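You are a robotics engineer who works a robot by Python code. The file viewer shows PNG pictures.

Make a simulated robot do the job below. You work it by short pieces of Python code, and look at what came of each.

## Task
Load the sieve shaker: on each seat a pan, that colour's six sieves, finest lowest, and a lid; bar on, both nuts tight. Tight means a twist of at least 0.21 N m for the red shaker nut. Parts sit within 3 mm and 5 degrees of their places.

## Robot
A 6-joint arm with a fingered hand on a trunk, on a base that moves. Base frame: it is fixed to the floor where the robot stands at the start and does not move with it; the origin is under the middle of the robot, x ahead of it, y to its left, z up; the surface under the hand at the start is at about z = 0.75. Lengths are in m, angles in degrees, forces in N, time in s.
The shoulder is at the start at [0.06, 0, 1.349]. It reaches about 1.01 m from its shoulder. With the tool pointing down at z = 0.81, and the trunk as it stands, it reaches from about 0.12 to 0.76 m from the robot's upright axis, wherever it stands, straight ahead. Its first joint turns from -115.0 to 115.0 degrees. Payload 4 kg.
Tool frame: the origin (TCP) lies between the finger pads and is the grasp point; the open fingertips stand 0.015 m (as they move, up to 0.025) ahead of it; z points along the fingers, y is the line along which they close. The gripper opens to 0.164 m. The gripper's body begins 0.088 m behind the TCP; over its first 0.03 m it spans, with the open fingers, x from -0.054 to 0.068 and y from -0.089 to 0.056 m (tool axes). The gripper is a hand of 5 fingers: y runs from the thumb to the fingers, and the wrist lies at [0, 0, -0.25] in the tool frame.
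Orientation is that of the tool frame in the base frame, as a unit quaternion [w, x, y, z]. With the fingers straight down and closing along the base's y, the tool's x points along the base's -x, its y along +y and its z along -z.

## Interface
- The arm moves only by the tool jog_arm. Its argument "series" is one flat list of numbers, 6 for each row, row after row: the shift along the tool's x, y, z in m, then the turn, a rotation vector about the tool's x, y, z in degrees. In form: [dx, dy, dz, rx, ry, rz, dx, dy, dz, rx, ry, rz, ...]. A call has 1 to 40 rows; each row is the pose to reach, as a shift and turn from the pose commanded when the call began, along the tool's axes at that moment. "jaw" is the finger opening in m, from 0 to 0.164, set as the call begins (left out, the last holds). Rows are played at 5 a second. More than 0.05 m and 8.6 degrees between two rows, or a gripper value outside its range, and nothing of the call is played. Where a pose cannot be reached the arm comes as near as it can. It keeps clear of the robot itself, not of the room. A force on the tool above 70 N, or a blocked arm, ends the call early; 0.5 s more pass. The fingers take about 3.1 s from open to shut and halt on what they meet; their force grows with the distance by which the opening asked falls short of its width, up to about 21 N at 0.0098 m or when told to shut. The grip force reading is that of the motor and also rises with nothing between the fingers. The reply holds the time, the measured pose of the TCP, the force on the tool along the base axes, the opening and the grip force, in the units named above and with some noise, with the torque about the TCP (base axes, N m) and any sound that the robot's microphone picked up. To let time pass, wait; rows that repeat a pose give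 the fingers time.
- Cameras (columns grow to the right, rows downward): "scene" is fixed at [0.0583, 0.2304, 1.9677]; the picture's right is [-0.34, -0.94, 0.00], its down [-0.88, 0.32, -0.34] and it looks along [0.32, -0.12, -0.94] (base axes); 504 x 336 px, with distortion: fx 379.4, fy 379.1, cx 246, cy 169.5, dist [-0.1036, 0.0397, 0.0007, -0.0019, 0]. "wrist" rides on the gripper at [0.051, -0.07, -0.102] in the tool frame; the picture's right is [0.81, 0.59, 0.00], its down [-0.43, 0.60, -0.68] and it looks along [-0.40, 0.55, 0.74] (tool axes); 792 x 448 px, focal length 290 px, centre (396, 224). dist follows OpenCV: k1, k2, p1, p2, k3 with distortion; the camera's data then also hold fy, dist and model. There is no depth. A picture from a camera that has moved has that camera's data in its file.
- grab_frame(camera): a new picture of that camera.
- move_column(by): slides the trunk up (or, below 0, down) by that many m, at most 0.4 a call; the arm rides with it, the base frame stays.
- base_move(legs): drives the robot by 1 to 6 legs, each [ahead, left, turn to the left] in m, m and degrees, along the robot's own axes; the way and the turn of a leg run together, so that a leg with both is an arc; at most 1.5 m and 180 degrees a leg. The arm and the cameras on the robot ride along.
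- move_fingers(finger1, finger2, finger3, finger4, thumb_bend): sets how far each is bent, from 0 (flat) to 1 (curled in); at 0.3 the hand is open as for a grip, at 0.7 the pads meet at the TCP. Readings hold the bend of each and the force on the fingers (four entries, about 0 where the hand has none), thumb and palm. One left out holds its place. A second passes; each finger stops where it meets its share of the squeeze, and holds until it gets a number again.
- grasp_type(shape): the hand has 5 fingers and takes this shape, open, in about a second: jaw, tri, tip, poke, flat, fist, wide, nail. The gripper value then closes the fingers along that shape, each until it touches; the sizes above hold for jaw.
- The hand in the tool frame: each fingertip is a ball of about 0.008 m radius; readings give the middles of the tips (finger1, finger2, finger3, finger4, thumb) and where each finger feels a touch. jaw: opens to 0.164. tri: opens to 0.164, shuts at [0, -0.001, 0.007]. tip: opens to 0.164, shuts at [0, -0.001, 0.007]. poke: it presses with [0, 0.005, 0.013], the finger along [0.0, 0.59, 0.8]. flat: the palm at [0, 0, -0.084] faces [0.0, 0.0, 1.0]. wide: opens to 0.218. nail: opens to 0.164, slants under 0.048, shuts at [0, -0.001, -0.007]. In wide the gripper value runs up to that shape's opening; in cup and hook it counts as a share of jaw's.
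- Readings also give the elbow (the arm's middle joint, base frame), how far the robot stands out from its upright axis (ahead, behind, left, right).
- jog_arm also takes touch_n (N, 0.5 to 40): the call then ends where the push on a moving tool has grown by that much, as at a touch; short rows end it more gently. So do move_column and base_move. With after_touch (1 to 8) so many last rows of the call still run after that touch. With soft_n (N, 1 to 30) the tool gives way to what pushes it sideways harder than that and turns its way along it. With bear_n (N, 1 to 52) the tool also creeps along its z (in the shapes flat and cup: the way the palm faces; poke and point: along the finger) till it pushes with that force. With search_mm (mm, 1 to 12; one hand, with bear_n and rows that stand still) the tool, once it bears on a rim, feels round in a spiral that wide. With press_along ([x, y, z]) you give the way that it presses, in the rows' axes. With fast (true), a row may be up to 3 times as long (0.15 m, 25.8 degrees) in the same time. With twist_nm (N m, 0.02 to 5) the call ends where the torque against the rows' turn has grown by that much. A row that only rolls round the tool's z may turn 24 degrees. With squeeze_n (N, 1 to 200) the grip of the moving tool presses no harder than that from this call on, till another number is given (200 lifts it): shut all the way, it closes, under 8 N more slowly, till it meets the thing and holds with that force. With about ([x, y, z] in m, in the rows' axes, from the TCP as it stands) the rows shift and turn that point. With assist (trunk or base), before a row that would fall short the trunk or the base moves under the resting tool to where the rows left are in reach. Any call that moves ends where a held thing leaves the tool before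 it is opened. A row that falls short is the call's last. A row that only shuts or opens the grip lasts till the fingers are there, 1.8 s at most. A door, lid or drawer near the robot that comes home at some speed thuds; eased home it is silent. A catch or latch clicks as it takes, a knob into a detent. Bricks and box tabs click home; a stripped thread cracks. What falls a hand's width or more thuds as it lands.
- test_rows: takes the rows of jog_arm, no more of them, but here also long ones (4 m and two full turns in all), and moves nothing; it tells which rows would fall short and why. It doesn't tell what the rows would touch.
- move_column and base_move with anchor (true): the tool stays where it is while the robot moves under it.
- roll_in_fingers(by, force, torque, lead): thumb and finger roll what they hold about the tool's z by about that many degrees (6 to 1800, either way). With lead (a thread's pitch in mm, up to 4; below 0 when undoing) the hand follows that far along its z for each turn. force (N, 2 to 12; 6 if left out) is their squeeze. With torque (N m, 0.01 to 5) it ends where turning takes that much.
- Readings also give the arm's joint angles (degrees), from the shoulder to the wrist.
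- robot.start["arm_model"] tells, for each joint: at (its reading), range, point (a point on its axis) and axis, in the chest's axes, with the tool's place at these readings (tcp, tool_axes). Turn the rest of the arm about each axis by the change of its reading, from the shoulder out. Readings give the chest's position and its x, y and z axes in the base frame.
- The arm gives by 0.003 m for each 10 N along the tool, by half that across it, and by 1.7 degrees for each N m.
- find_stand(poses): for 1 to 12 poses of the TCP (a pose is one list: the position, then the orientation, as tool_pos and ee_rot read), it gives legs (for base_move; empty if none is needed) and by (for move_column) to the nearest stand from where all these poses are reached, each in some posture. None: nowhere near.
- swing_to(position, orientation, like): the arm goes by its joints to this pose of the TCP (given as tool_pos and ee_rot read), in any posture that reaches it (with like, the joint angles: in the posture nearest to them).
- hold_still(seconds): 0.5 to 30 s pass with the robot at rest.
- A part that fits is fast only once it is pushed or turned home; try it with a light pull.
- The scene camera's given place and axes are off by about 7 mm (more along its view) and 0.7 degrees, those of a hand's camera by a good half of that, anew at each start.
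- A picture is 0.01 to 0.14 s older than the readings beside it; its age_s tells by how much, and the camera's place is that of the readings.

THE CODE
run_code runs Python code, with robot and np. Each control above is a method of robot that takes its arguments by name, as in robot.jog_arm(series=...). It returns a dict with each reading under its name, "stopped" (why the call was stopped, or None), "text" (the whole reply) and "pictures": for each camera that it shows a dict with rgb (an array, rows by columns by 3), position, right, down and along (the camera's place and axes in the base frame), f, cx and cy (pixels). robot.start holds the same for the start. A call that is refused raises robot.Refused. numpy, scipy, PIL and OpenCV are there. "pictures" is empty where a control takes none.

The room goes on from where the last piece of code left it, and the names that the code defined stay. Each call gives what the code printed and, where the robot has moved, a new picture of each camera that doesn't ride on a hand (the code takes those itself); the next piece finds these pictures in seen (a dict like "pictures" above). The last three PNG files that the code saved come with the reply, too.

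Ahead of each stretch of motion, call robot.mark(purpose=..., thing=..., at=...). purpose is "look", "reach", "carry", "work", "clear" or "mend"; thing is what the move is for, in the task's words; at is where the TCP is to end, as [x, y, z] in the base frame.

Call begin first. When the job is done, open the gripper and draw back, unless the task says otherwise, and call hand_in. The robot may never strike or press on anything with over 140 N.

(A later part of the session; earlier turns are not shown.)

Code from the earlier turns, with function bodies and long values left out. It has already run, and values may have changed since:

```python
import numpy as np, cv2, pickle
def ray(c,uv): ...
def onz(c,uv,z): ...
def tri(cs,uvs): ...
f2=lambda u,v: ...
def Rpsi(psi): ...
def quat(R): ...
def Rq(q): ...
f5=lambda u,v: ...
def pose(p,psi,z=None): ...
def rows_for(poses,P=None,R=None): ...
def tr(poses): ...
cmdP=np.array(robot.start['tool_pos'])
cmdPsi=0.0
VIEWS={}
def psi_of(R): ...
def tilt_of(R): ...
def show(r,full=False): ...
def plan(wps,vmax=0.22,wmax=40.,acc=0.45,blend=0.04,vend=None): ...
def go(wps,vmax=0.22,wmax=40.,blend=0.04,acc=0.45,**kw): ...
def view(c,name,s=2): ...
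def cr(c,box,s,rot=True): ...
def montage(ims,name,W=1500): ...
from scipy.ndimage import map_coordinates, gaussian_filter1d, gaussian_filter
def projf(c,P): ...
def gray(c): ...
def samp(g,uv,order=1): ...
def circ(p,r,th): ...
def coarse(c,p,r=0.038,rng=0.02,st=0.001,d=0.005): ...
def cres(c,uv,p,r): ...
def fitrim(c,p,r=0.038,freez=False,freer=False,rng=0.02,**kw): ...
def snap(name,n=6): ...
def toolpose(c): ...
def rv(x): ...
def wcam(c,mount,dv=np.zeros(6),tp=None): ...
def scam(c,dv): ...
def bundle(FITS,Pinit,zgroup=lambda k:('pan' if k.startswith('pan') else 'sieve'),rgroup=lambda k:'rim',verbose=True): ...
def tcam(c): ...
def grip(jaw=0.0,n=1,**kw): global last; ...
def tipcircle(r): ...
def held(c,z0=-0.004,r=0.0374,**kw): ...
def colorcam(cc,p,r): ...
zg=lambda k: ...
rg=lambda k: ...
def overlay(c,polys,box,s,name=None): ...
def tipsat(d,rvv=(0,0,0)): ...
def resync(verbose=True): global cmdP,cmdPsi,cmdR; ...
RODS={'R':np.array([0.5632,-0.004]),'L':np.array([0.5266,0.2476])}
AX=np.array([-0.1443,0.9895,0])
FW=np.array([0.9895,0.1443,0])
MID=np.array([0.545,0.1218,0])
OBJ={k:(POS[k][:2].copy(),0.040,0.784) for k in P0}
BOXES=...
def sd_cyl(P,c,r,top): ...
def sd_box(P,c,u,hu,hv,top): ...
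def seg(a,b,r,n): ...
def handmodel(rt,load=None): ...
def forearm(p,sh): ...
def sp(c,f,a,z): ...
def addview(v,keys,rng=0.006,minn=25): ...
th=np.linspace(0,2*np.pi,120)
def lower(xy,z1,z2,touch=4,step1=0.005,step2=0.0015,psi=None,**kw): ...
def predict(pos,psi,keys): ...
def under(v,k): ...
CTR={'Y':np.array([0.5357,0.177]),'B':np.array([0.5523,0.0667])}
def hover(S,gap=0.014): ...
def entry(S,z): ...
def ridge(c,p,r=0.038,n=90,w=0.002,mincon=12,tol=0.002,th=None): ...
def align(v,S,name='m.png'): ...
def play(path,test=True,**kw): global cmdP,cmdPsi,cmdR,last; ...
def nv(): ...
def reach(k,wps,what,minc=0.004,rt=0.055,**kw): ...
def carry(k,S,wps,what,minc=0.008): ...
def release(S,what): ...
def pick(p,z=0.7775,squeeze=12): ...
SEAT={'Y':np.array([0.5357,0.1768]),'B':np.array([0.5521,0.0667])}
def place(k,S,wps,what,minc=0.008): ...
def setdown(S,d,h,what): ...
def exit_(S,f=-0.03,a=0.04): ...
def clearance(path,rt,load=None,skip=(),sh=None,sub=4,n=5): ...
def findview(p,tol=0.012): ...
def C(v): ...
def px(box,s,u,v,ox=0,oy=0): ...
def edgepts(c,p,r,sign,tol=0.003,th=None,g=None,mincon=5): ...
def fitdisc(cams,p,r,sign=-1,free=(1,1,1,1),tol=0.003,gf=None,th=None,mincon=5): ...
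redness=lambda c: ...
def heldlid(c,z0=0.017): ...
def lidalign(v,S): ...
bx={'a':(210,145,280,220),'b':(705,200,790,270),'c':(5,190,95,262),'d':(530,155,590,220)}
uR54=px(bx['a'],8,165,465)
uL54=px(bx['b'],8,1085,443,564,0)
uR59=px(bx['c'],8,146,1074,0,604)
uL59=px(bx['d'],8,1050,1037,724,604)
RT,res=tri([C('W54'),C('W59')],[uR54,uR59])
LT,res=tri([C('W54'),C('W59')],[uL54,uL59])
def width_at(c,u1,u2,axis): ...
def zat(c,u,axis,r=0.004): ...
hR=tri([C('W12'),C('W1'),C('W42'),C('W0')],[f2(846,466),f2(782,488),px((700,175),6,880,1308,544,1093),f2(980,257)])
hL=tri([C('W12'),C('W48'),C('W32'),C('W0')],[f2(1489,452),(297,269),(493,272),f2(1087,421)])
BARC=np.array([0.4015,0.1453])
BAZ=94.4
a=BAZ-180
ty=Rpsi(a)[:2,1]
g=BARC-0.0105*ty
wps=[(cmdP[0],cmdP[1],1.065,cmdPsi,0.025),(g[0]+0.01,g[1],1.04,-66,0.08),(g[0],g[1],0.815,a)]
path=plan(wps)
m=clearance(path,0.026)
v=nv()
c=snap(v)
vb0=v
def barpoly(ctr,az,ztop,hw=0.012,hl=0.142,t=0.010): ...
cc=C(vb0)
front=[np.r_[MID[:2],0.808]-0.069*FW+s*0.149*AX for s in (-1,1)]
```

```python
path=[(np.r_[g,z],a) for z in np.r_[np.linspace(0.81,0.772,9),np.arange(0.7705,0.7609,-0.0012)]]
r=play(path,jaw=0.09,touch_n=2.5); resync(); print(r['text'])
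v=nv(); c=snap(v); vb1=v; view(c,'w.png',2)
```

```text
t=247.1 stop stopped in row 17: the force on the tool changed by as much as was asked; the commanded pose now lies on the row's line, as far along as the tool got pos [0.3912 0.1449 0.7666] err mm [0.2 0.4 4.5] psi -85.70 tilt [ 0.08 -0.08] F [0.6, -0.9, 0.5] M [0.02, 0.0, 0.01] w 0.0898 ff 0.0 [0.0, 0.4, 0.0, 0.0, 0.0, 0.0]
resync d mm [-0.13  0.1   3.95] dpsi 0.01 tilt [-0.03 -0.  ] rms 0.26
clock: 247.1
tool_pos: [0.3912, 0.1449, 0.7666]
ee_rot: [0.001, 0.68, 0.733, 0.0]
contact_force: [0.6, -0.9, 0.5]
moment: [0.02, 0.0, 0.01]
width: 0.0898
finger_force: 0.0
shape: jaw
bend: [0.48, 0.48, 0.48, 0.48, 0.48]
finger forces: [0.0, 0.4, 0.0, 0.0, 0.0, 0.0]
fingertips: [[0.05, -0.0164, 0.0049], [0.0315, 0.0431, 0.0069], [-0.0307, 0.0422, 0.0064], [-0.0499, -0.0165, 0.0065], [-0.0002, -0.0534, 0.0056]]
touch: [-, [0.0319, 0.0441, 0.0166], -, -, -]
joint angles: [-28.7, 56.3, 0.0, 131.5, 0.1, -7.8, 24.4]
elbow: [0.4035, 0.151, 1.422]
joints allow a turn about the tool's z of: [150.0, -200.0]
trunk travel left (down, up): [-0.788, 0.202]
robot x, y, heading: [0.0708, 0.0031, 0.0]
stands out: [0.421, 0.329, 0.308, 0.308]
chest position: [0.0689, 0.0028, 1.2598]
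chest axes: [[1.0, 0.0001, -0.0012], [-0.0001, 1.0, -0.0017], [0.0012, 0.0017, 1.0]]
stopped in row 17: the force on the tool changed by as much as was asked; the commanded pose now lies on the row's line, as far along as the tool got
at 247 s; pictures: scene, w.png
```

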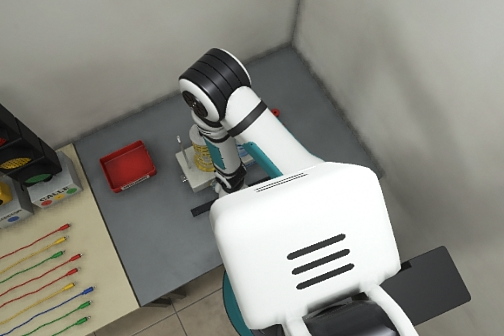

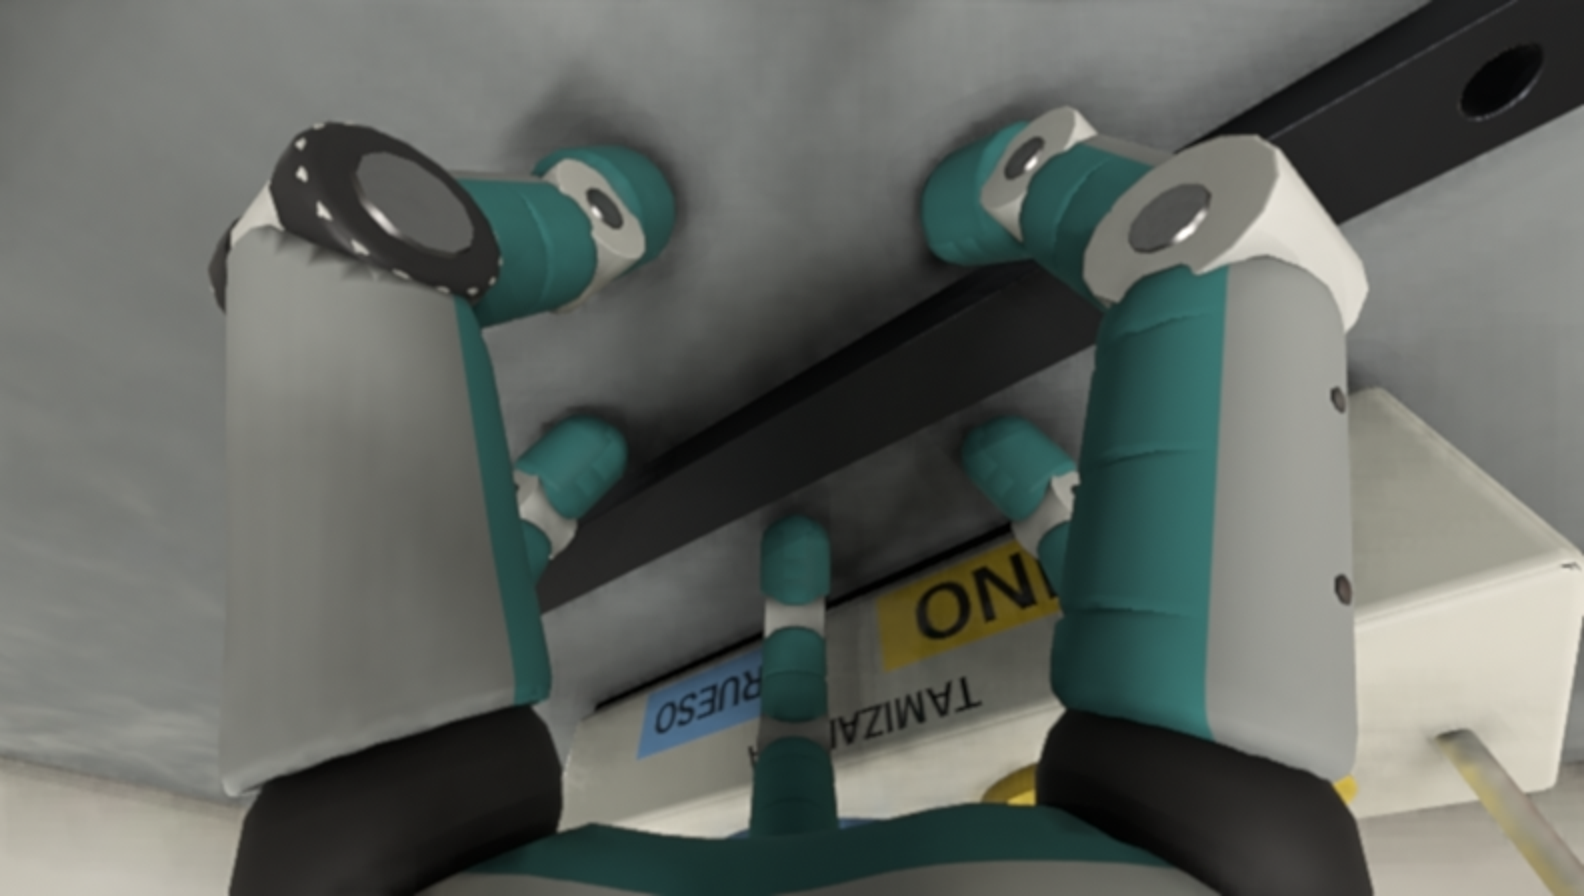

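```python
r=robot.jog_arm(series=[0.]*6*3,bear_n=3); last=r; show(r); resync(); print(r['fingertips'],r.get('touch'))
r=robot.jog_arm(series=[0.]*6*1,jaw=0.0,squeeze_n=10,bear_n=3); last=r; show(r); resync(); print(r['text'])
v=nv(); c=snap(v); vb2=v; view(c,'w.png',2)
```

```text
t=248.0 stop None pos [0.3906 0.144  0.7659] err mm [-0.3 -0.6 -0.1] psi -85.70 tilt [0.16 0.01] F [-0.9, 0.2, 5.6] M [0.03, -0.11, 0.01] w 0.0902 ff 0.1 [0.9, 2.6, 0.6, 1.4, 0.0, 0.1]
resync d mm [-0.24 -0.23 -2.03] dpsi -0.01 tilt [-0.02  0.  ] rms 0.27
[[0.05, -0.0164, 0.0049], [0.0328, 0.0429, 0.0062], [-0.0307, 0.0422, 0.0064], [-0.0504, -0.017, 0.0056], [-0.0002, -0.0534, 0.0056]] [[0.0512, -0.0165, 0.0153], [0.0308, 0.0433, 0.016], [-0.0316, 0.042, 0.0166], [-0.0514, -0.017, 0.0155], None]
t=253.5 stop None pos [0.3912 0.1439 0.7665] err mm [ 0.5 -0.5  2.5] psi -85.70 tilt [-0.07 -0.25] F [0.3, -0.8, 1.9] M [-0.05, 0.02, 0.03] w 0.0119 ff 9.8 [0.1, 9.0, 9.5, 0.1, 0.1, 0.0]
resync d mm [-0.04 -0.09  2.08] dpsi 0.03 tilt [-0.02 -0.02] rms 0.28
clock: 253.5
tool_pos: [0.3912, 0.1439, 0.7665]
ee_rot: [0.001, 0.68, 0.733, -0.002]
contact_force: [0.3, -0.8, 1.9]
moment: [-0.05, 0.02, 0.03]
width: 0.0119
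finger_force: 9.8
shape: jaw
bend: [0.68, 0.55, 0.55, 0.68, 0.7]
finger forces: [0.1, 9.0, 9.5, 0.1, 0.1, 0.0]
fingertips: [[0.0104, -0.0024, 0.0079], [0.0206, 0.0317, 0.0067], [-0.021, 0.033, 0.007], [-0.0096, -0.002, 0.0079], [0.0001, -0.0023, 0.0059]]
touch: [-, [0.0213, 0.0266, 0.0076], [-0.0214, 0.0271, 0.0072], -, -]
joint angles: [-28.7, 56.1, 0.0, 131.6, 0.4, -7.7, 24.0]
elbow: [0.4033, 0.1504, 1.4276]
joints allow a turn about the tool's z of: [150.0, -200.0]
trunk travel left (down, up): [-0.788, 0.202]
robot x, y, heading: [0.0708, 0.0031, 0.0]
stands out: [0.42, 0.329, 0.308, 0.308]
chest position: [0.069, 0.0027, 1.2599]
chest axes: [[1.0, 0.0, -0.0012], [0.0, 1.0, -0.0016], [0.0012, 0.0016, 1.0]]
at 254 s; pictures: scene, w.png
```

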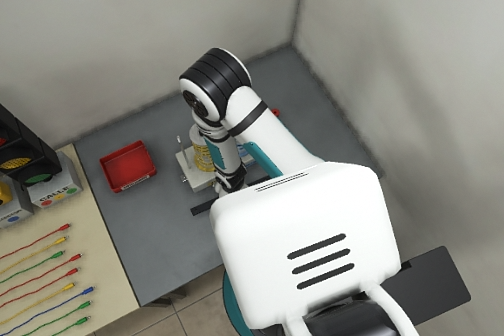

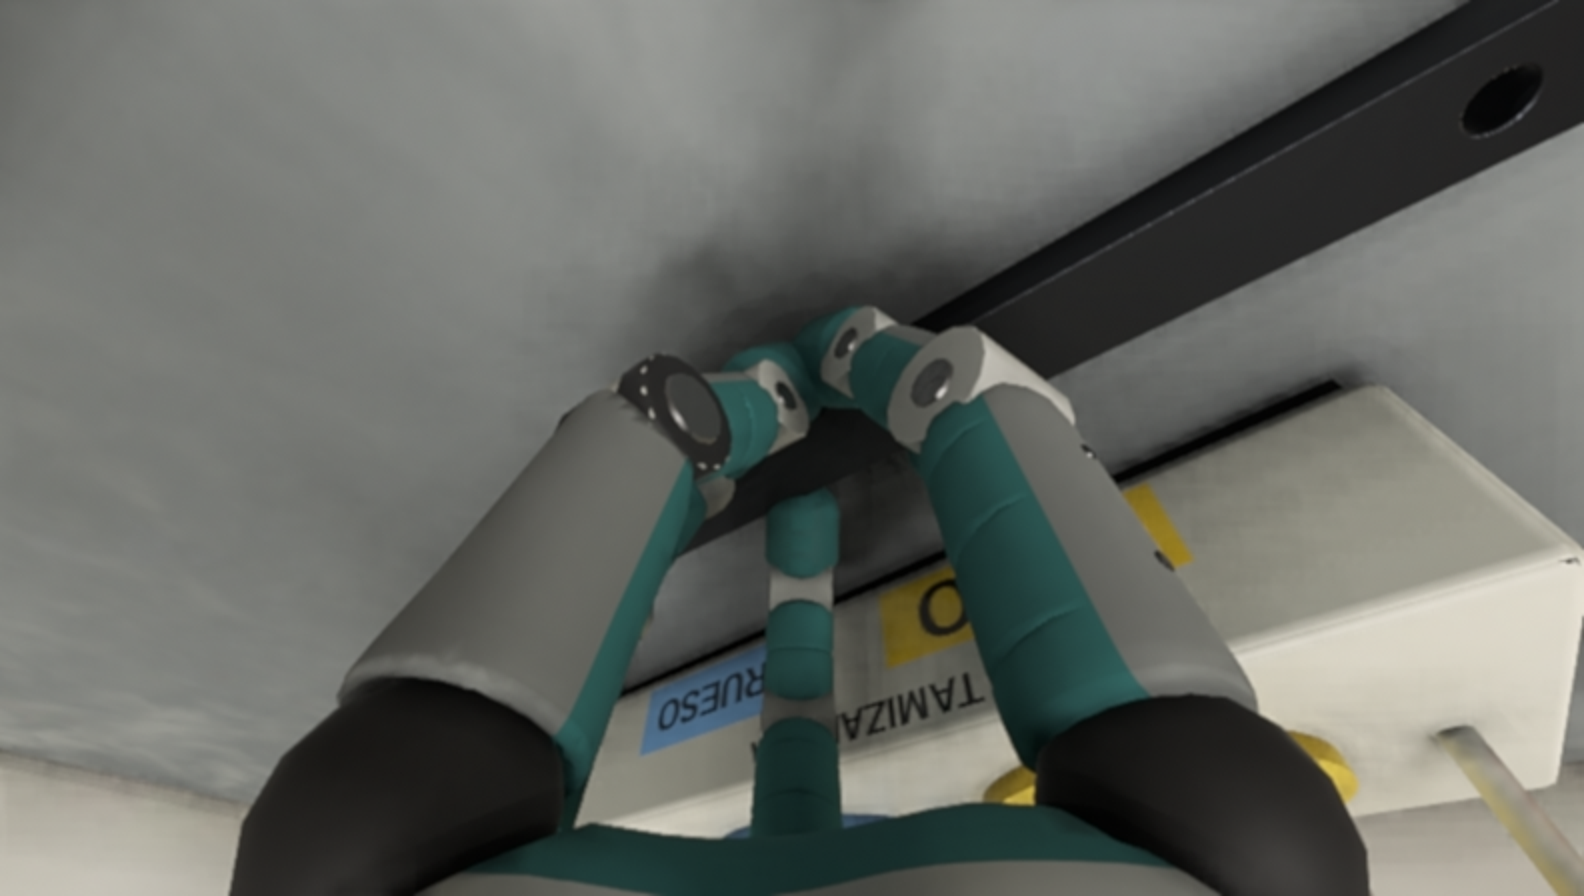

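```python
def lineedge(c,A,B,n=60,m=4,sign=0,g=None):
    g=gray(c) if g is None else g; out=[]
    a,b=np.array(A,float),np.array(B,float); T=(b-a)/np.linalg.norm(b-a); N=np.array([T[1],-T[0]])
    for t in np.linspace(0,1,n):
        u=a+(b-a)*t; s=np.arange(-m-2,m+2,0.1); pr=np.mean([samp(g,u+s[:,None]*N+k*T) for k in (-1,0,1)],0)
        if np.isnan(pr).any(): continue
        dp=gaussian_filter1d(pr,6,order=1)*10; dp=abs(dp) if sign==0 else sign*dp
        A_=np.where(abs(s)<m)[0]; i=A_[dp[A_].argmax()]; out.append(u+N*s[i])
    return np.array(out)
tc=tcam(VIEWS[vb2])
Ef=lineedge(tc,f2(1070,368),f2(1575,126)); En=lineedge(tc,f2(930,314),f2(1460,6))
zt=0.7665-0.7615
for nm,E,z in (('far top',Ef,zt),('near bottom',En,0.7665-0.7502)):
    Q=onz(tc,E,z); k=np.polyfit(Q[:,0],Q[:,1],1); print(nm,'y0 %.4f slope deg %.2f'%(k[1],np.degrees(k[0])),Q[[0,-1],0],np.std(Q[:,1]-np.polyval(k,Q[:,0])))
print('near top',onz(tc,[f2(1000,312),f2(1540,8)],zt),'hole',onz(tc,f2(1502,100),zt))
montage([cr(tc,(340,140,480,300),5,False),cr(tc,(700,0,792,90),8,False)],'m.png')
```

```text
far top y0 0.0270 slope deg -0.11 [0.0555 0.1373] 2.8373831963774407e-05
near bottom y0 0.0036 slope deg -0.24 [0.0353 0.1268] 2.0786317885897967e-05
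near top [[0.0484 0.0047 0.005 ]
 [0.1308 0.0031 0.005 ]] hole [[0.1274 0.0151 0.005 ]]
at 254 s; pictures: m.png
```

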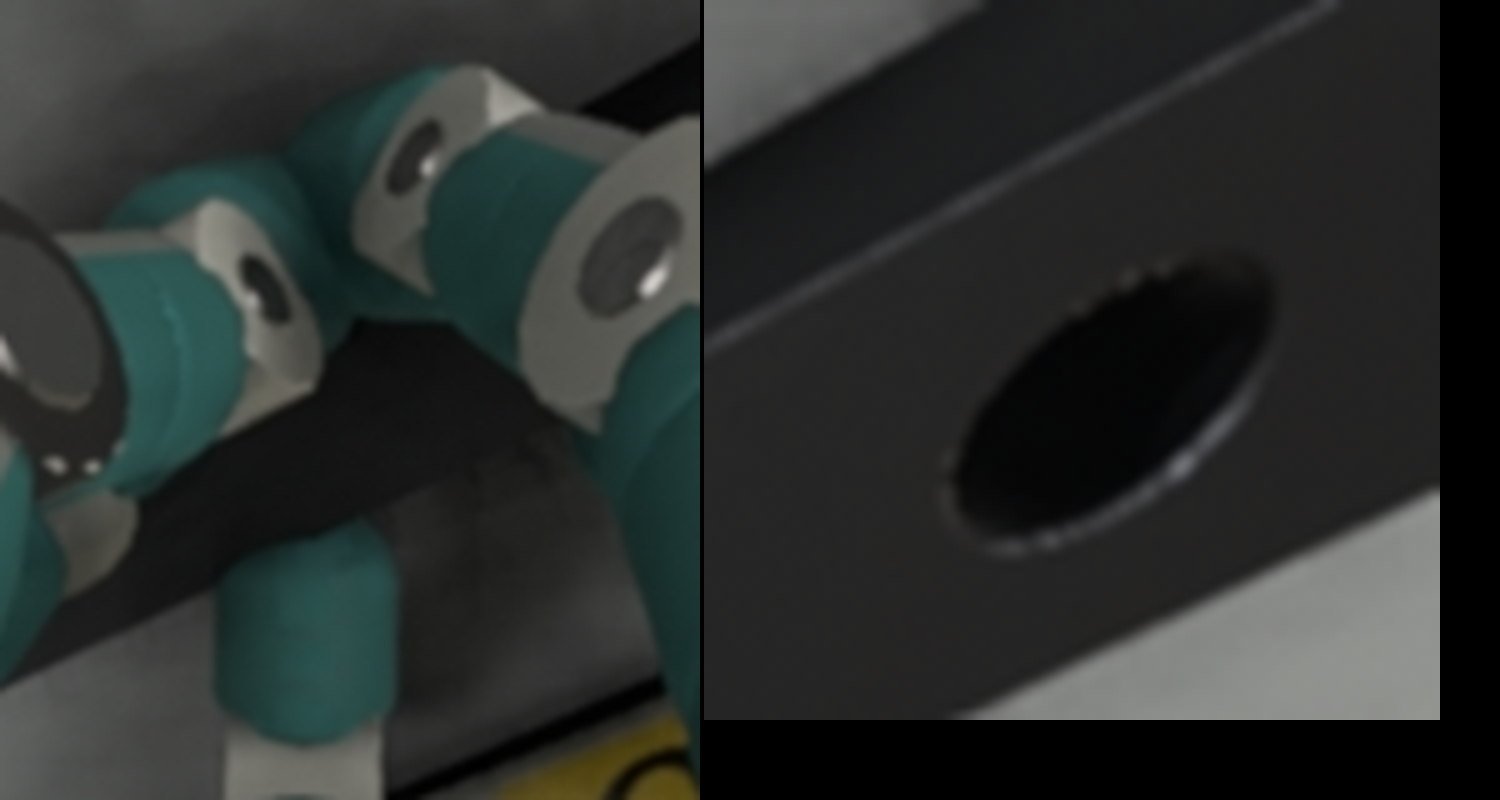

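```python
robot.mark(purpose='carry',thing='bar onto the two rods',at=[0.529,0.12,1.034])
path=[(cmdP+[0,0,dz],cmdPsi) for dz in (0.003,0.008,0.015,0.022,0.025)]
r=play(path); resync(); print(r['text'])
v=nv(); c=snap(v); vb3=v; view(c,'w.png',2)
```

```text
t=254.9 stop None pos [0.3899 0.144  0.7911] err mm [-0.7 -0.3 -0. ] psi -85.70 tilt [ 0.01 -0.16] F [-0.4, 0.1, -2.2] M [0.03, 0.0, 0.0] w 0.0118 ff 10.3 [0.0, 9.2, 9.5, 0.0, 0.1, 0.0]
resync d mm [-0.07  0.15  0.04] dpsi -0.03 tilt [-0.01  0.01] rms 0.30
clock: 254.9
tool_pos: [0.3899, 0.144, 0.7911]
ee_rot: [0.001, 0.68, 0.733, -0.001]
contact_force: [-0.4, 0.1, -2.2]
moment: [0.03, 0.0, 0.0]
width: 0.0118
finger_force: 10.3
shape: jaw
bend: [0.68, 0.55, 0.55, 0.68, 0.7]
finger forces: [0.0, 9.2, 9.5, 0.0, 0.1, 0.0]
fingertips: [[0.0098, -0.0025, 0.0084], [0.0206, 0.0317, 0.0067], [-0.0207, 0.0314, 0.0061], [-0.0104, -0.003, 0.0084], [0.0001, -0.0023, 0.0059]]
touch: [-, [0.0216, 0.0274, 0.0073], [-0.0214, 0.0272, 0.0063], -, -]
joint angles: [-28.7, 51.5, 0.0, 134.2, 0.0, -5.7, 24.5]
elbow: [0.3928, 0.1427, 1.4474]
joints allow a turn about the tool's z of: [150.0, -200.0]
trunk travel left (down, up): [-0.788, 0.202]
robot x, y, heading: [0.0707, 0.0031, 0.0]
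stands out: [0.413, 0.329, 0.308, 0.308]
chest position: [0.0689, 0.0028, 1.2598]
chest axes: [[1.0, 0.0001, -0.0012], [-0.0001, 1.0, -0.0017], [0.0012, 0.0017, 1.0]]
at 255 s; pictures: scene, w.png
```

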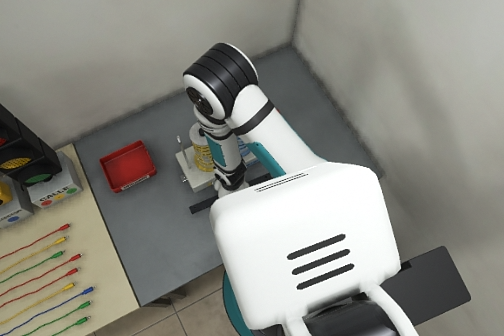

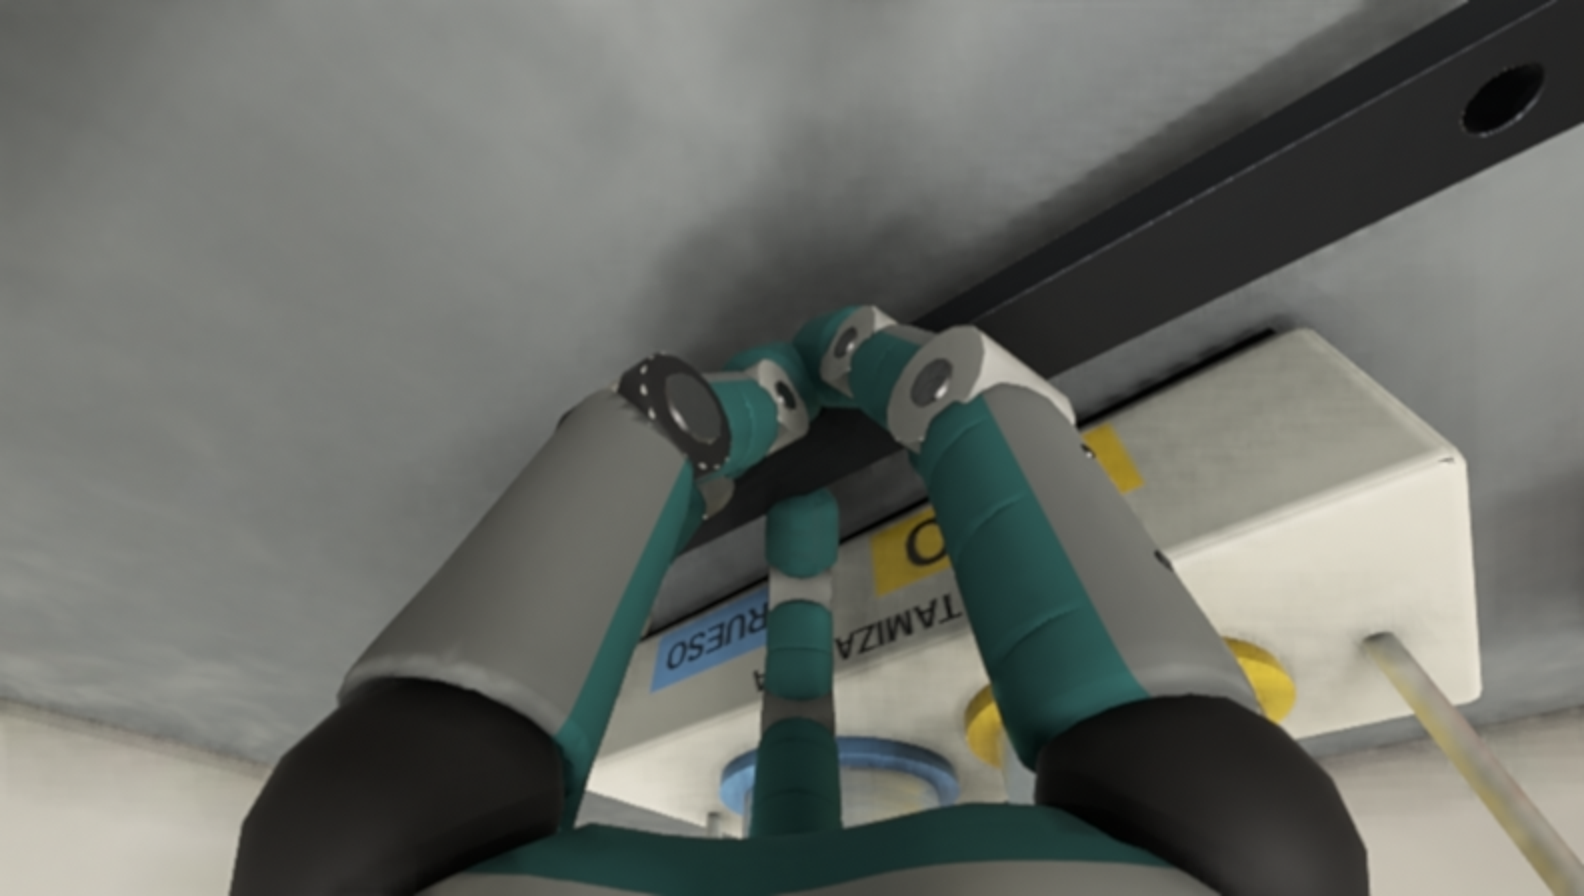

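```python
BOXES.pop('bar',None)
hb=np.array([0.0002,0.0155,0.0]); a=-81.85
RM=(RT+LT)/2; tgt=RM[:2]-(Rpsi(a)@hb)[:2]
BARLOAD=np.vstack([np.c_[np.linspace(-0.14,0.14,41),np.full(41,y),np.full(41,0.0108),np.full(41,0.0056)] for y in (0.009,0.0155,0.022)])
wps=[(cmdP[0]+0.005,cmdP[1],1.10,-84,0.07),(tgt[0],tgt[1],1.10,a,0.022),(tgt[0],tgt[1],1.0695,a)]
path=plan(wps,vmax=0.15,acc=0.25); m=clearance(path,[0.01,0.038,0.038,0.01,0.008],BARLOAD); assert m>0.003
r=play(path); resync(); print(r['finger forces'])
v=nv(); c=snap(v); vb4=v; view(c,'w.png',2)
```

```text
rows 19 clear: rodR 4mm@19.0#131, rodL 4mm@19.0#167, shaker 23mm@0.0#21, knobB 34mm@19.0#99, knobY 34mm@19.0#115
t=259.0 stop None pos [0.529  0.12   1.0715] err mm [-0.1 -0.2  2. ] psi -81.72 tilt [-0.31 -0.19] F [-0.5, -0.1, -1.8] M [-0.03, 0.04, 0.0] w 0.0118 ff 10.3 [0.1, 10.0, 10.2, 0.0, 0.0, 0.1]
resync d mm [-0.06 -0.01  0.05] dpsi -0.02 tilt [0.02 0.01] rms 0.27
[0.1, 10.0, 10.2, 0.0, 0.0, 0.1]
at 259 s; pictures: scene, w.png
```

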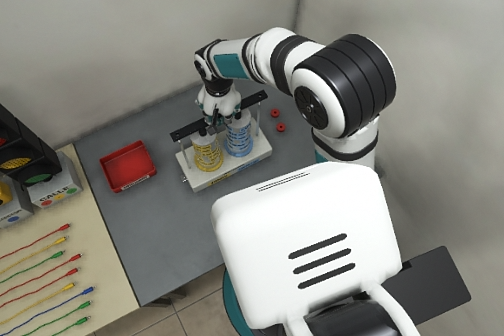

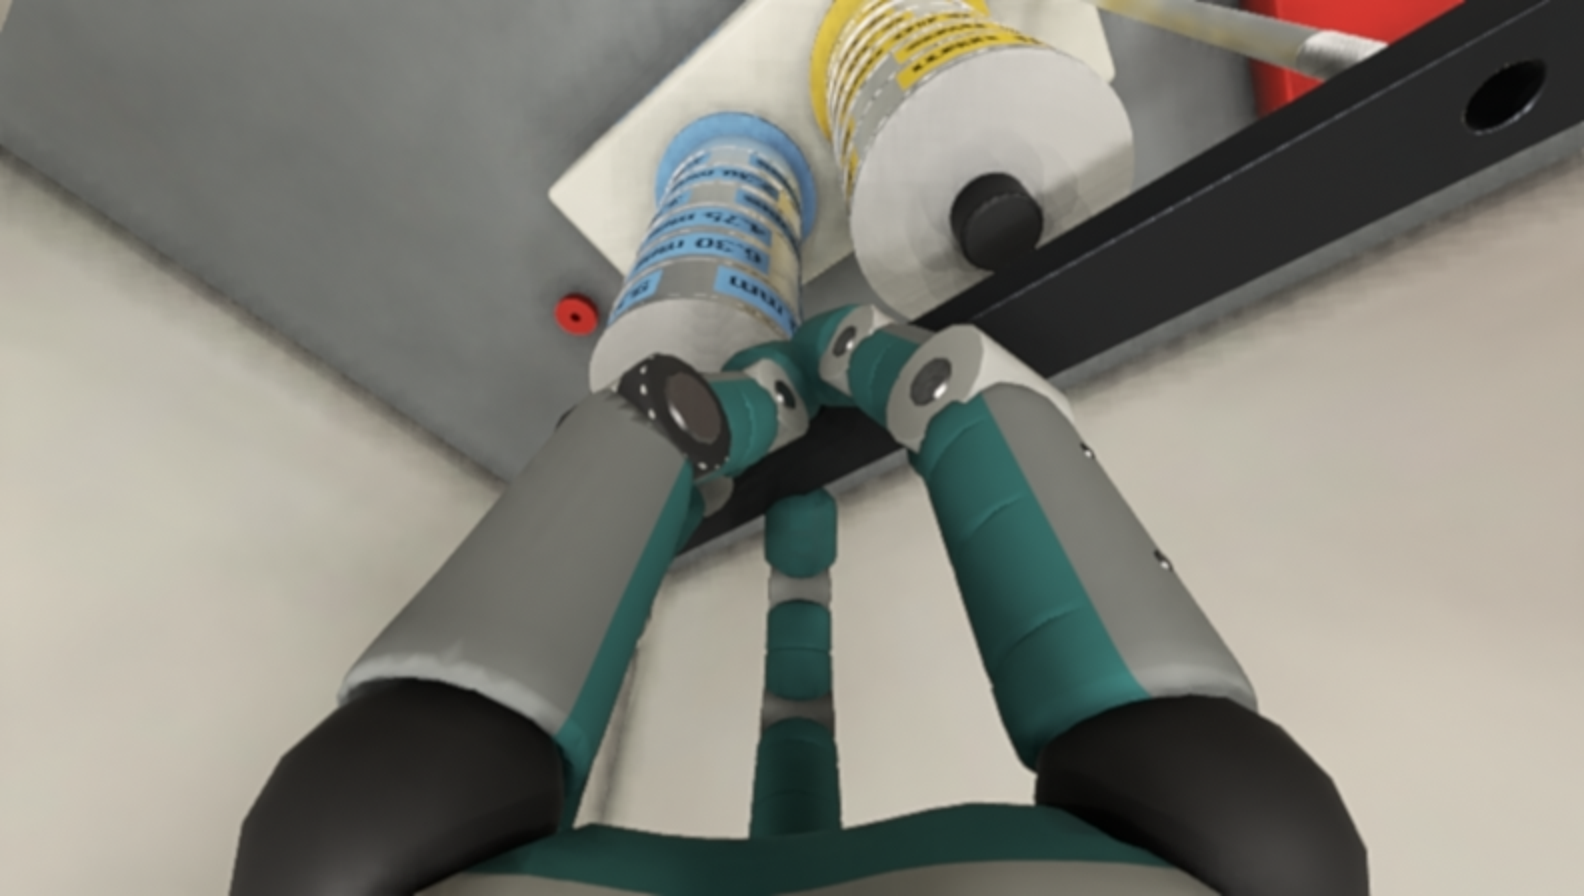

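```python
cc=C(vb4); p,R=cc['tp']; tc=tcam(VIEWS[vb4])
def silh(c,axis,r,z0,z1):
    d=axis[:2]-c['position'][:2]; d/=np.linalg.norm(d); n=np.array([-d[1],d[0]])
    return [([np.r_[axis[:2]+s*r*n,z0],np.r_[axis[:2]+s*r*n,z1]],'red') for s in (1,-1)]
def barfit(c,zt=0.0055,zb=0.0163):
    tc=tcam(c); Ef=lineedge(tc,f2(1070,366),f2(1575,122)); En=lineedge(tc,f2(1160,178),f2(1460,4)); out=[]
    for E,z in ((Ef,zt),(En,zb)):
        Q=onz(tc,E,z); k=np.polyfit(Q[:,0],Q[:,1],1); out.append((round(k[1],4),round(np.degrees(k[0]),2)))
    gg=c['rgb'].astype(float).mean(2)
    x=fitdisc([tc],[0.1274,0.015,zt],0.005,sign=1,free=(1,1,0,1),tol=0.0012,gf=lambda c:gg,mincon=2)
    print('edges',out,'hole',x); return x[0],out
for v_ in (vb2,vb3,vb4): hx,ed=barfit(VIEWS[v_])
hL=p+R@hx[:3]; print('left hole',hL,'rod',LT,np.round((LT-hL)*1e3,1))
pl=silh(cc,LT,0.004,1.0195,1.048)+silh(cc,LT,0.0035,0.9,1.0195)+[(circ(np.r_[LT[:2],z],0.004,th),'red') for z in (1.0195,1.048)]
pl+=[(circ(np.r_[CTR[S],1.0015],0.0393,th),'lime') for S in 'YB']+[(circ(np.r_[SEAT[S],0.816],0.0477,th),'red') for S in 'YB']+[(circ(np.r_[0.5824,-0.1041,0.7667],0.0045,th),'cyan')]
pl+=[(circ(np.r_[hL[:2],hL[2]-dz],0.005,th),'yellow') for dz in (0,0.011)]
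montage([overlay(cc,pl,(540,0,792,100),5.9),overlay(cc,pl,(265,0,585,210),4.6)],'m.png')
```

```text
edges [(np.float64(0.0275), np.float64(-0.1)), (np.float64(0.0037), np.float64(-0.28))] hole (array([0.1275, 0.0154, 0.0055, 0.0047]), [90], 81, 0.28105390595747237)
edges [(np.float64(0.0274), np.float64(-0.08)), (np.float64(0.0035), np.float64(-0.27))] hole (array([0.1277, 0.0153, 0.0055, 0.0048]), [90], 86, 0.3605774739580131)
edges [(np.float64(0.0271), np.float64(-0.05)), (np.float64(0.003), np.float64(-0.17))] hole (array([0.1279, 0.0148, 0.0055, 0.0049]), [90], 90, 0.3333187495292233)
left hole [0.5253 0.2487 1.0648] rod [0.5261 0.2487 1.048 ] [  0.7  -0.  -16.8]
at 259 s; pictures: m.png
```

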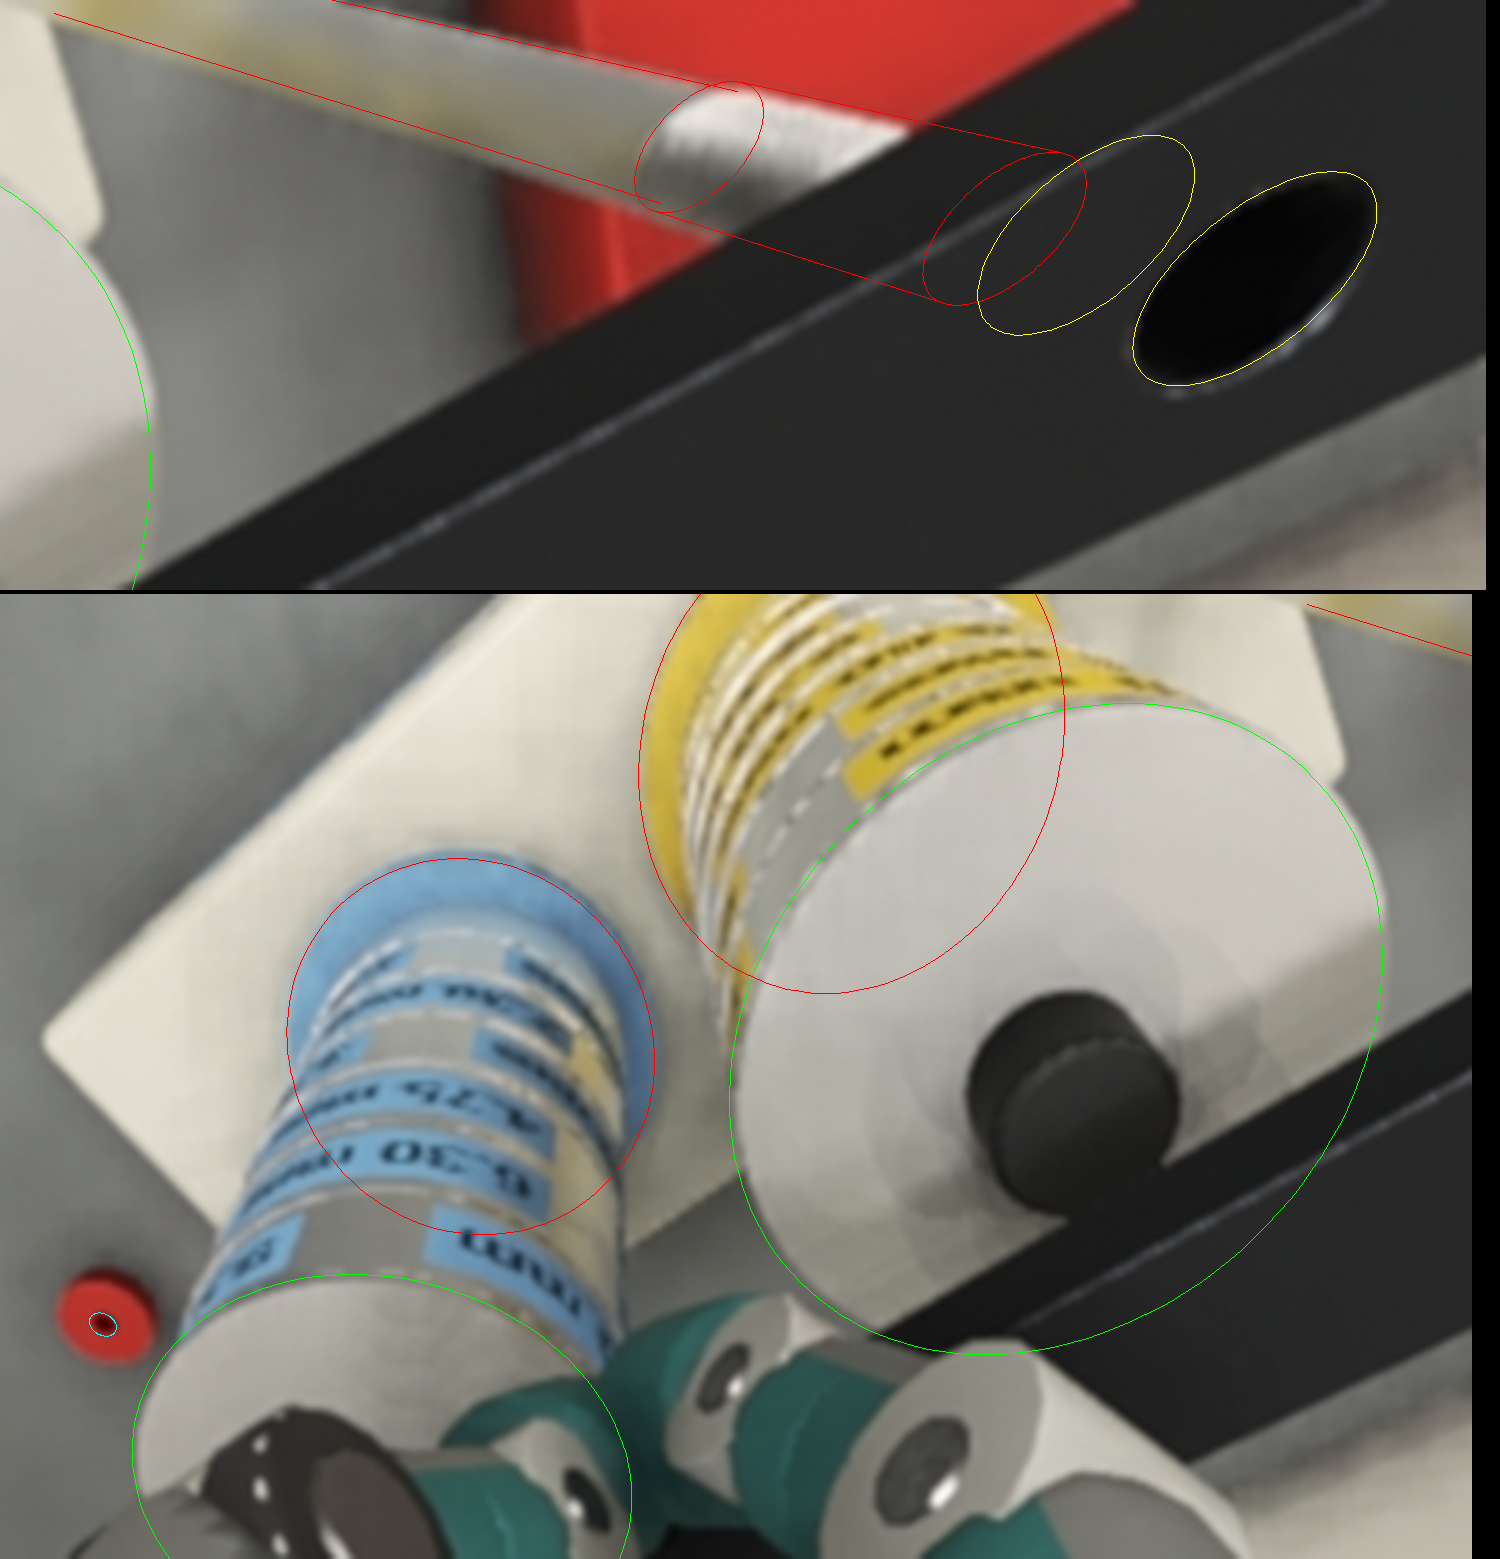

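```python
hR=p+R@np.array([-0.1265,0.0152,0.0055]); eL=(LT-hL)[:2]+[0.0006,0.0001]; eR=(RT-hR)[:2]+[0.0002,0.0]
print(hR,eL,eR)
dxy=(eL+eR)/2; dpsi=-np.degrees(((eL-eR)@FW[:2])/0.2547); print(dxy,dpsi)
xy=cmdP[:2]+0.85*dxy; a=cmdPsi+0.8*dpsi
z0=cmdP[2]; path=[(np.r_[cmdP[:2]+0.6*dxy,z0-0.001],cmdPsi+0.5*dpsi),(np.r_[xy,z0-0.002],a)]+[(np.r_[xy,z],a) for z in np.arange(z0-0.003,1.0545,-0.001)]
r=play(path,touch_n=2); resync(); print(r['stopped'],r['finger forces'])
v=nv(); c=snap(v); vb5=v; view(c,'w.png',2); barfit(c)
```

```text
[ 0.5621 -0.0031  1.0652] [0.0013 0.0001] [ 0.0008 -0.0004]
[ 0.0011 -0.0001] -0.13230604297009407
t=262.4 stop None pos [0.5304 0.1189 1.054 ] err mm [ 0.4 -1.2 -0.5] psi -81.72 tilt [-0.31 -0.19] F [-0.7, 0.3, -2.8] M [-0.02, 0.06, 0.04] w 0.0116 ff 9.9 [0.1, 10.2, 10.0, 0.1, 0.1, 0.0]
resync d mm [0.01 0.03 0.  ] dpsi 0.01 tilt [0.01 0.01] rms 0.27
None [0.1, 10.2, 10.0, 0.1, 0.1, 0.0]
edges [(np.float64(0.0268), np.float64(0.14)), (np.float64(0.0028), np.float64(-0.03))] hole (array([0.1276, 0.0152, 0.0055, 0.0047]), [73], 60, 0.3090885195733354)
at 262 s; pictures: scene, w.png
```

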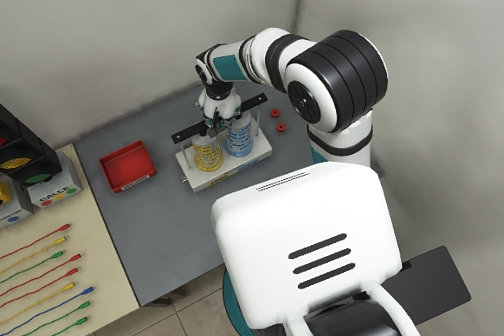

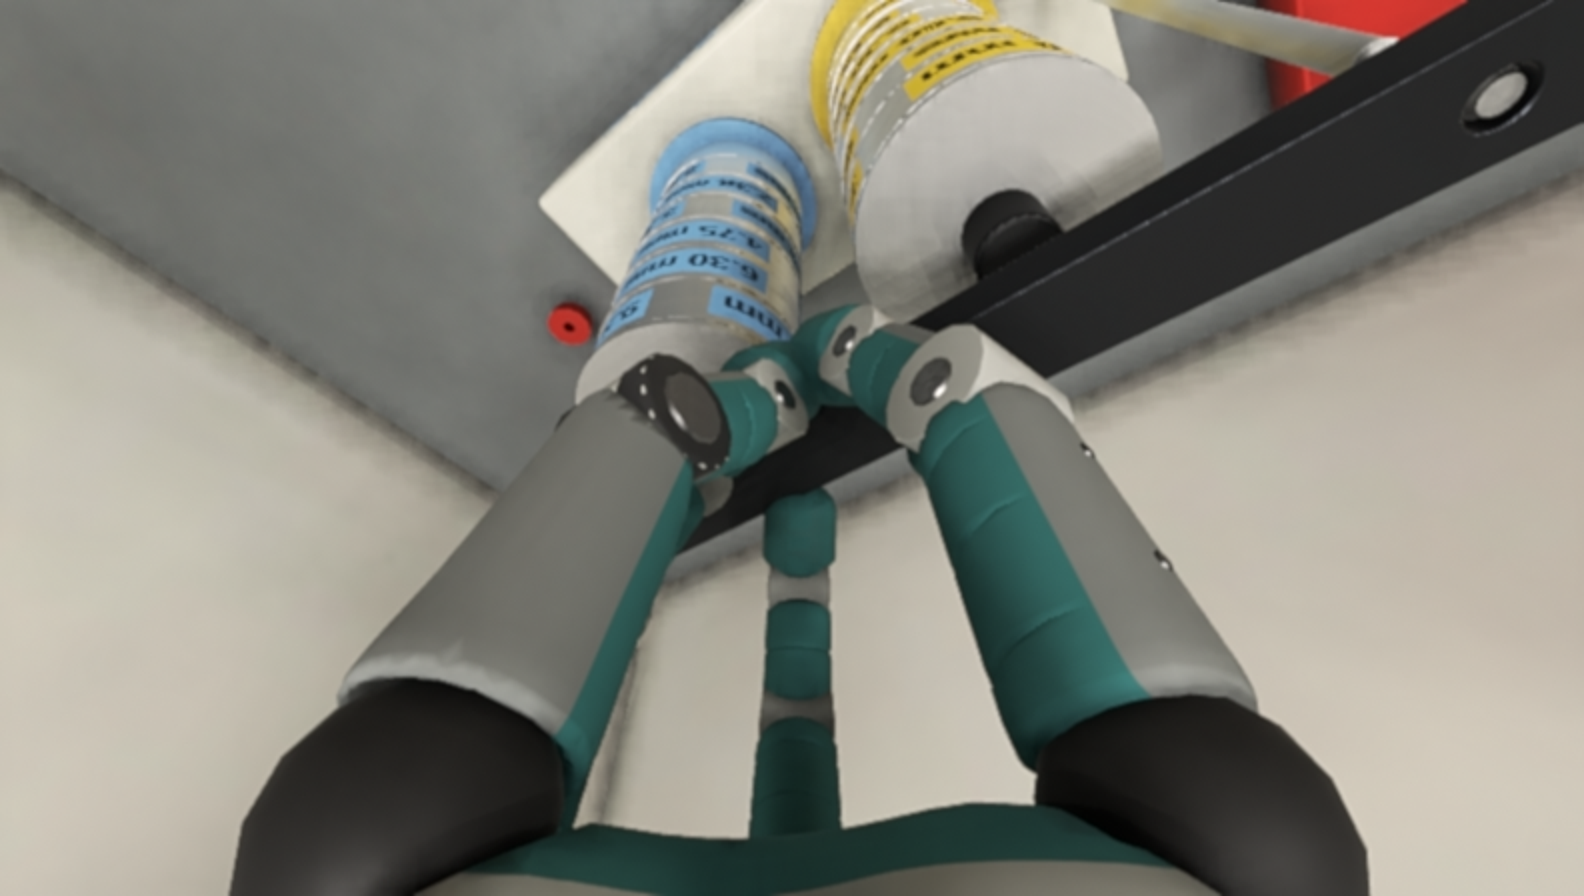

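```python
r=lower(cmdP[:2],1.039,1.029,touch=4,step1=0.004,step2=0.0012); print(r['stopped'],cmdP,r['finger forces'])
v=nv(); c=snap(v); vb6=v; view(c,'w.png',2); barfit(c)
```

```text
t=264.9 stop stopped in row 10: the force on the tool changed by as much as was asked; the commanded pose now lies on the row's line, as far along as the tool got pos [0.5299 0.1199 1.0357] err mm [-0.1 -0.2  6.7] psi -81.72 tilt [-0.15 -0.17] F [0.0, -0.3, -0.7] M [-0.05, 0.03, 0.02] w 0.0116 ff 10.1 [0.0, 10.0, 10.1, 0.0, 0.0, 0.1]
resync d mm [ 0.03 -0.04  6.53] dpsi -0.01 tilt [-0.01 -0.01] rms 0.27
stopped in row 10: the force on the tool changed by as much as was asked; the commanded pose now lies on the row's line, as far along as the tool got [0.53   0.1201 1.0355] [0.0, 10.0, 10.1, 0.0, 0.0, 0.1]
edges [(np.float64(0.027), np.float64(-0.2)), (np.float64(0.0027), np.float64(-0.14))] hole (array([0.1279, 0.0161, 0.0055, 0.0055]), [38], 19, 0.3426204706919416)
at 265 s; pictures: scene, w.png
```

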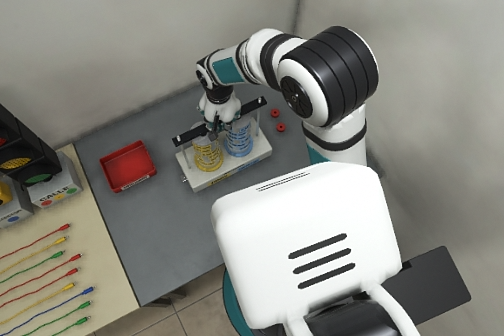

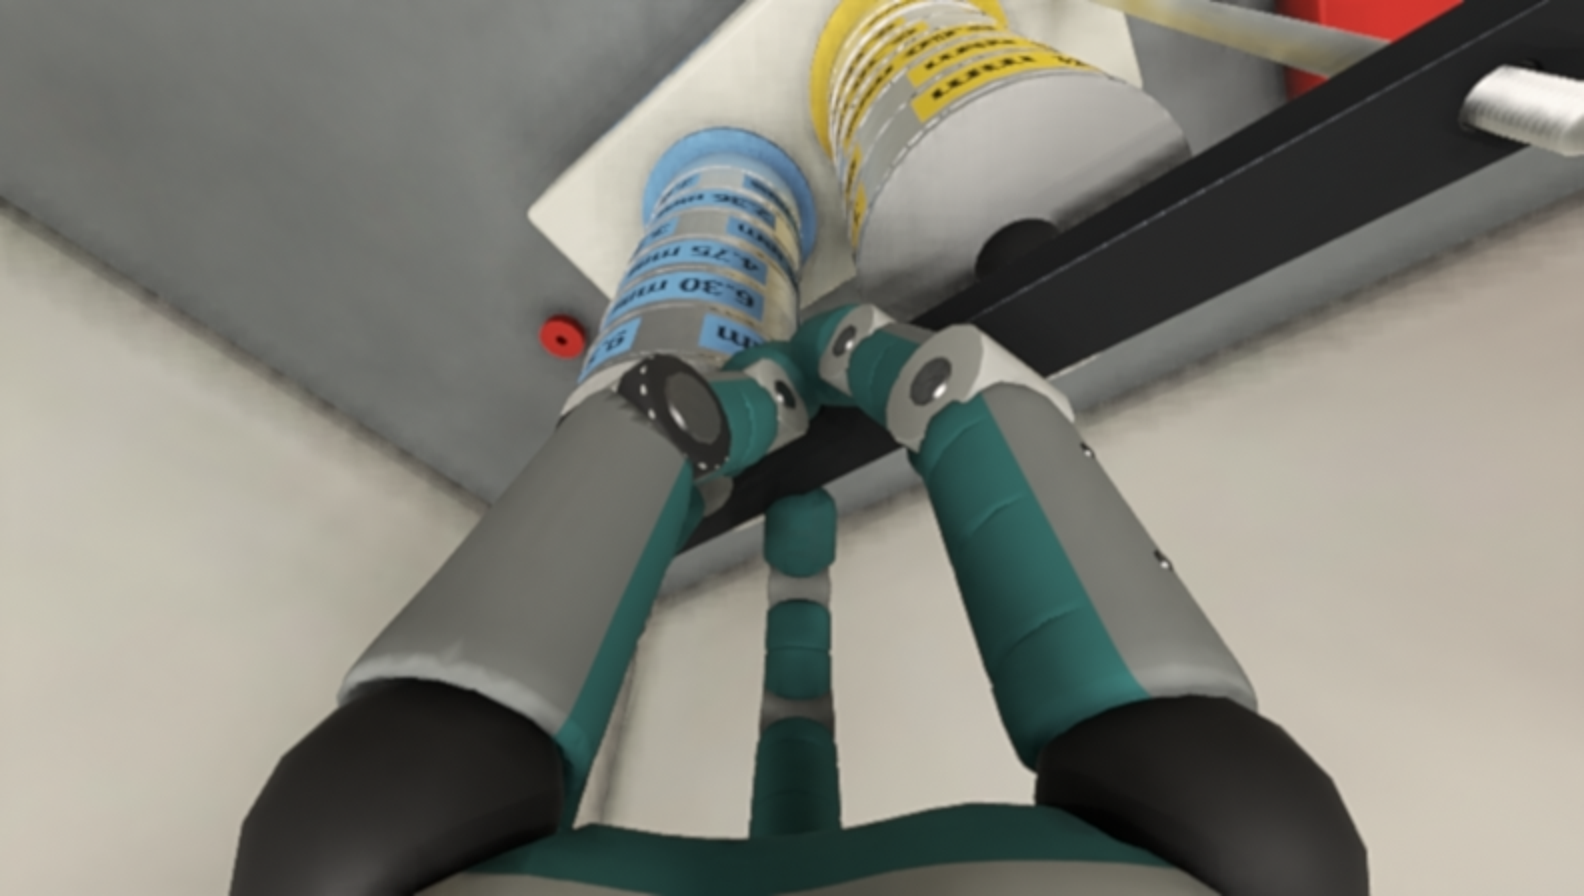

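```python
robot.mark(purpose='clear',thing='bar on the rods',at=[float(cmdP[0]),float(cmdP[1]),1.09])
r=robot.grasp_type(shape='tip'); last=r; show(r); print(r['text']); resync()
v=nv(); c=snap(v); vb7=v; view(c,'w.png',2)
```

```text
t=265.8 stop None pos [0.5295 0.1198 1.0349] err mm [-0.5 -0.3 -0.6] psi -81.72 tilt [-0.15 -0.17] F [0.6, 1.1, 0.5] M [0.02, -0.01, -0.02] w 0.1537 ff 0.1 [0.0, 0.0, 0.0, 0.0, 0.0, 0.0]
clock: 265.8
tool_pos: [0.5295, 0.1198, 1.0349]
ee_rot: [0.0, 0.654, 0.756, -0.002]
contact_force: [0.6, 1.1, 0.5]
moment: [0.02, -0.01, -0.02]
width: 0.1537
finger_force: 0.1
shape: tip
bend: [0.11, 0.32, 0.32, 0.1, 0.32]
finger forces: [0.0, 0.0, 0.0, 0.0, 0.0, 0.0]
fingertips: [[0.1055, -0.035, -0.0056], [0.0494, 0.0692, 0.0089], [-0.0504, 0.0685, 0.0081], [-0.1088, -0.0348, -0.0065], [-0.0005, -0.0866, 0.0081]]
joint angles: [-16.4, 17.4, 0.0, 125.3, 0.0, 37.4, 8.1]
elbow: [0.2653, 0.0445, 1.585]
trunk travel left (down, up): [-0.788, 0.202]
robot x, y, heading: [0.0708, 0.0031, 0.0]
stands out: [0.551, 0.329, 0.308, 0.308]
chest position: [0.0687, 0.0023, 1.2598]
chest axes: [[1.0, 0.0001, -0.001], [-0.0001, 1.0, -0.0013], [0.001, 0.0013, 1.0]]
resync d mm [ 0.11  0.08 -0.04] dpsi -0.01 tilt [-0.   -0.03] rms 0.55
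at 266 s; pictures: scene, w.png
```

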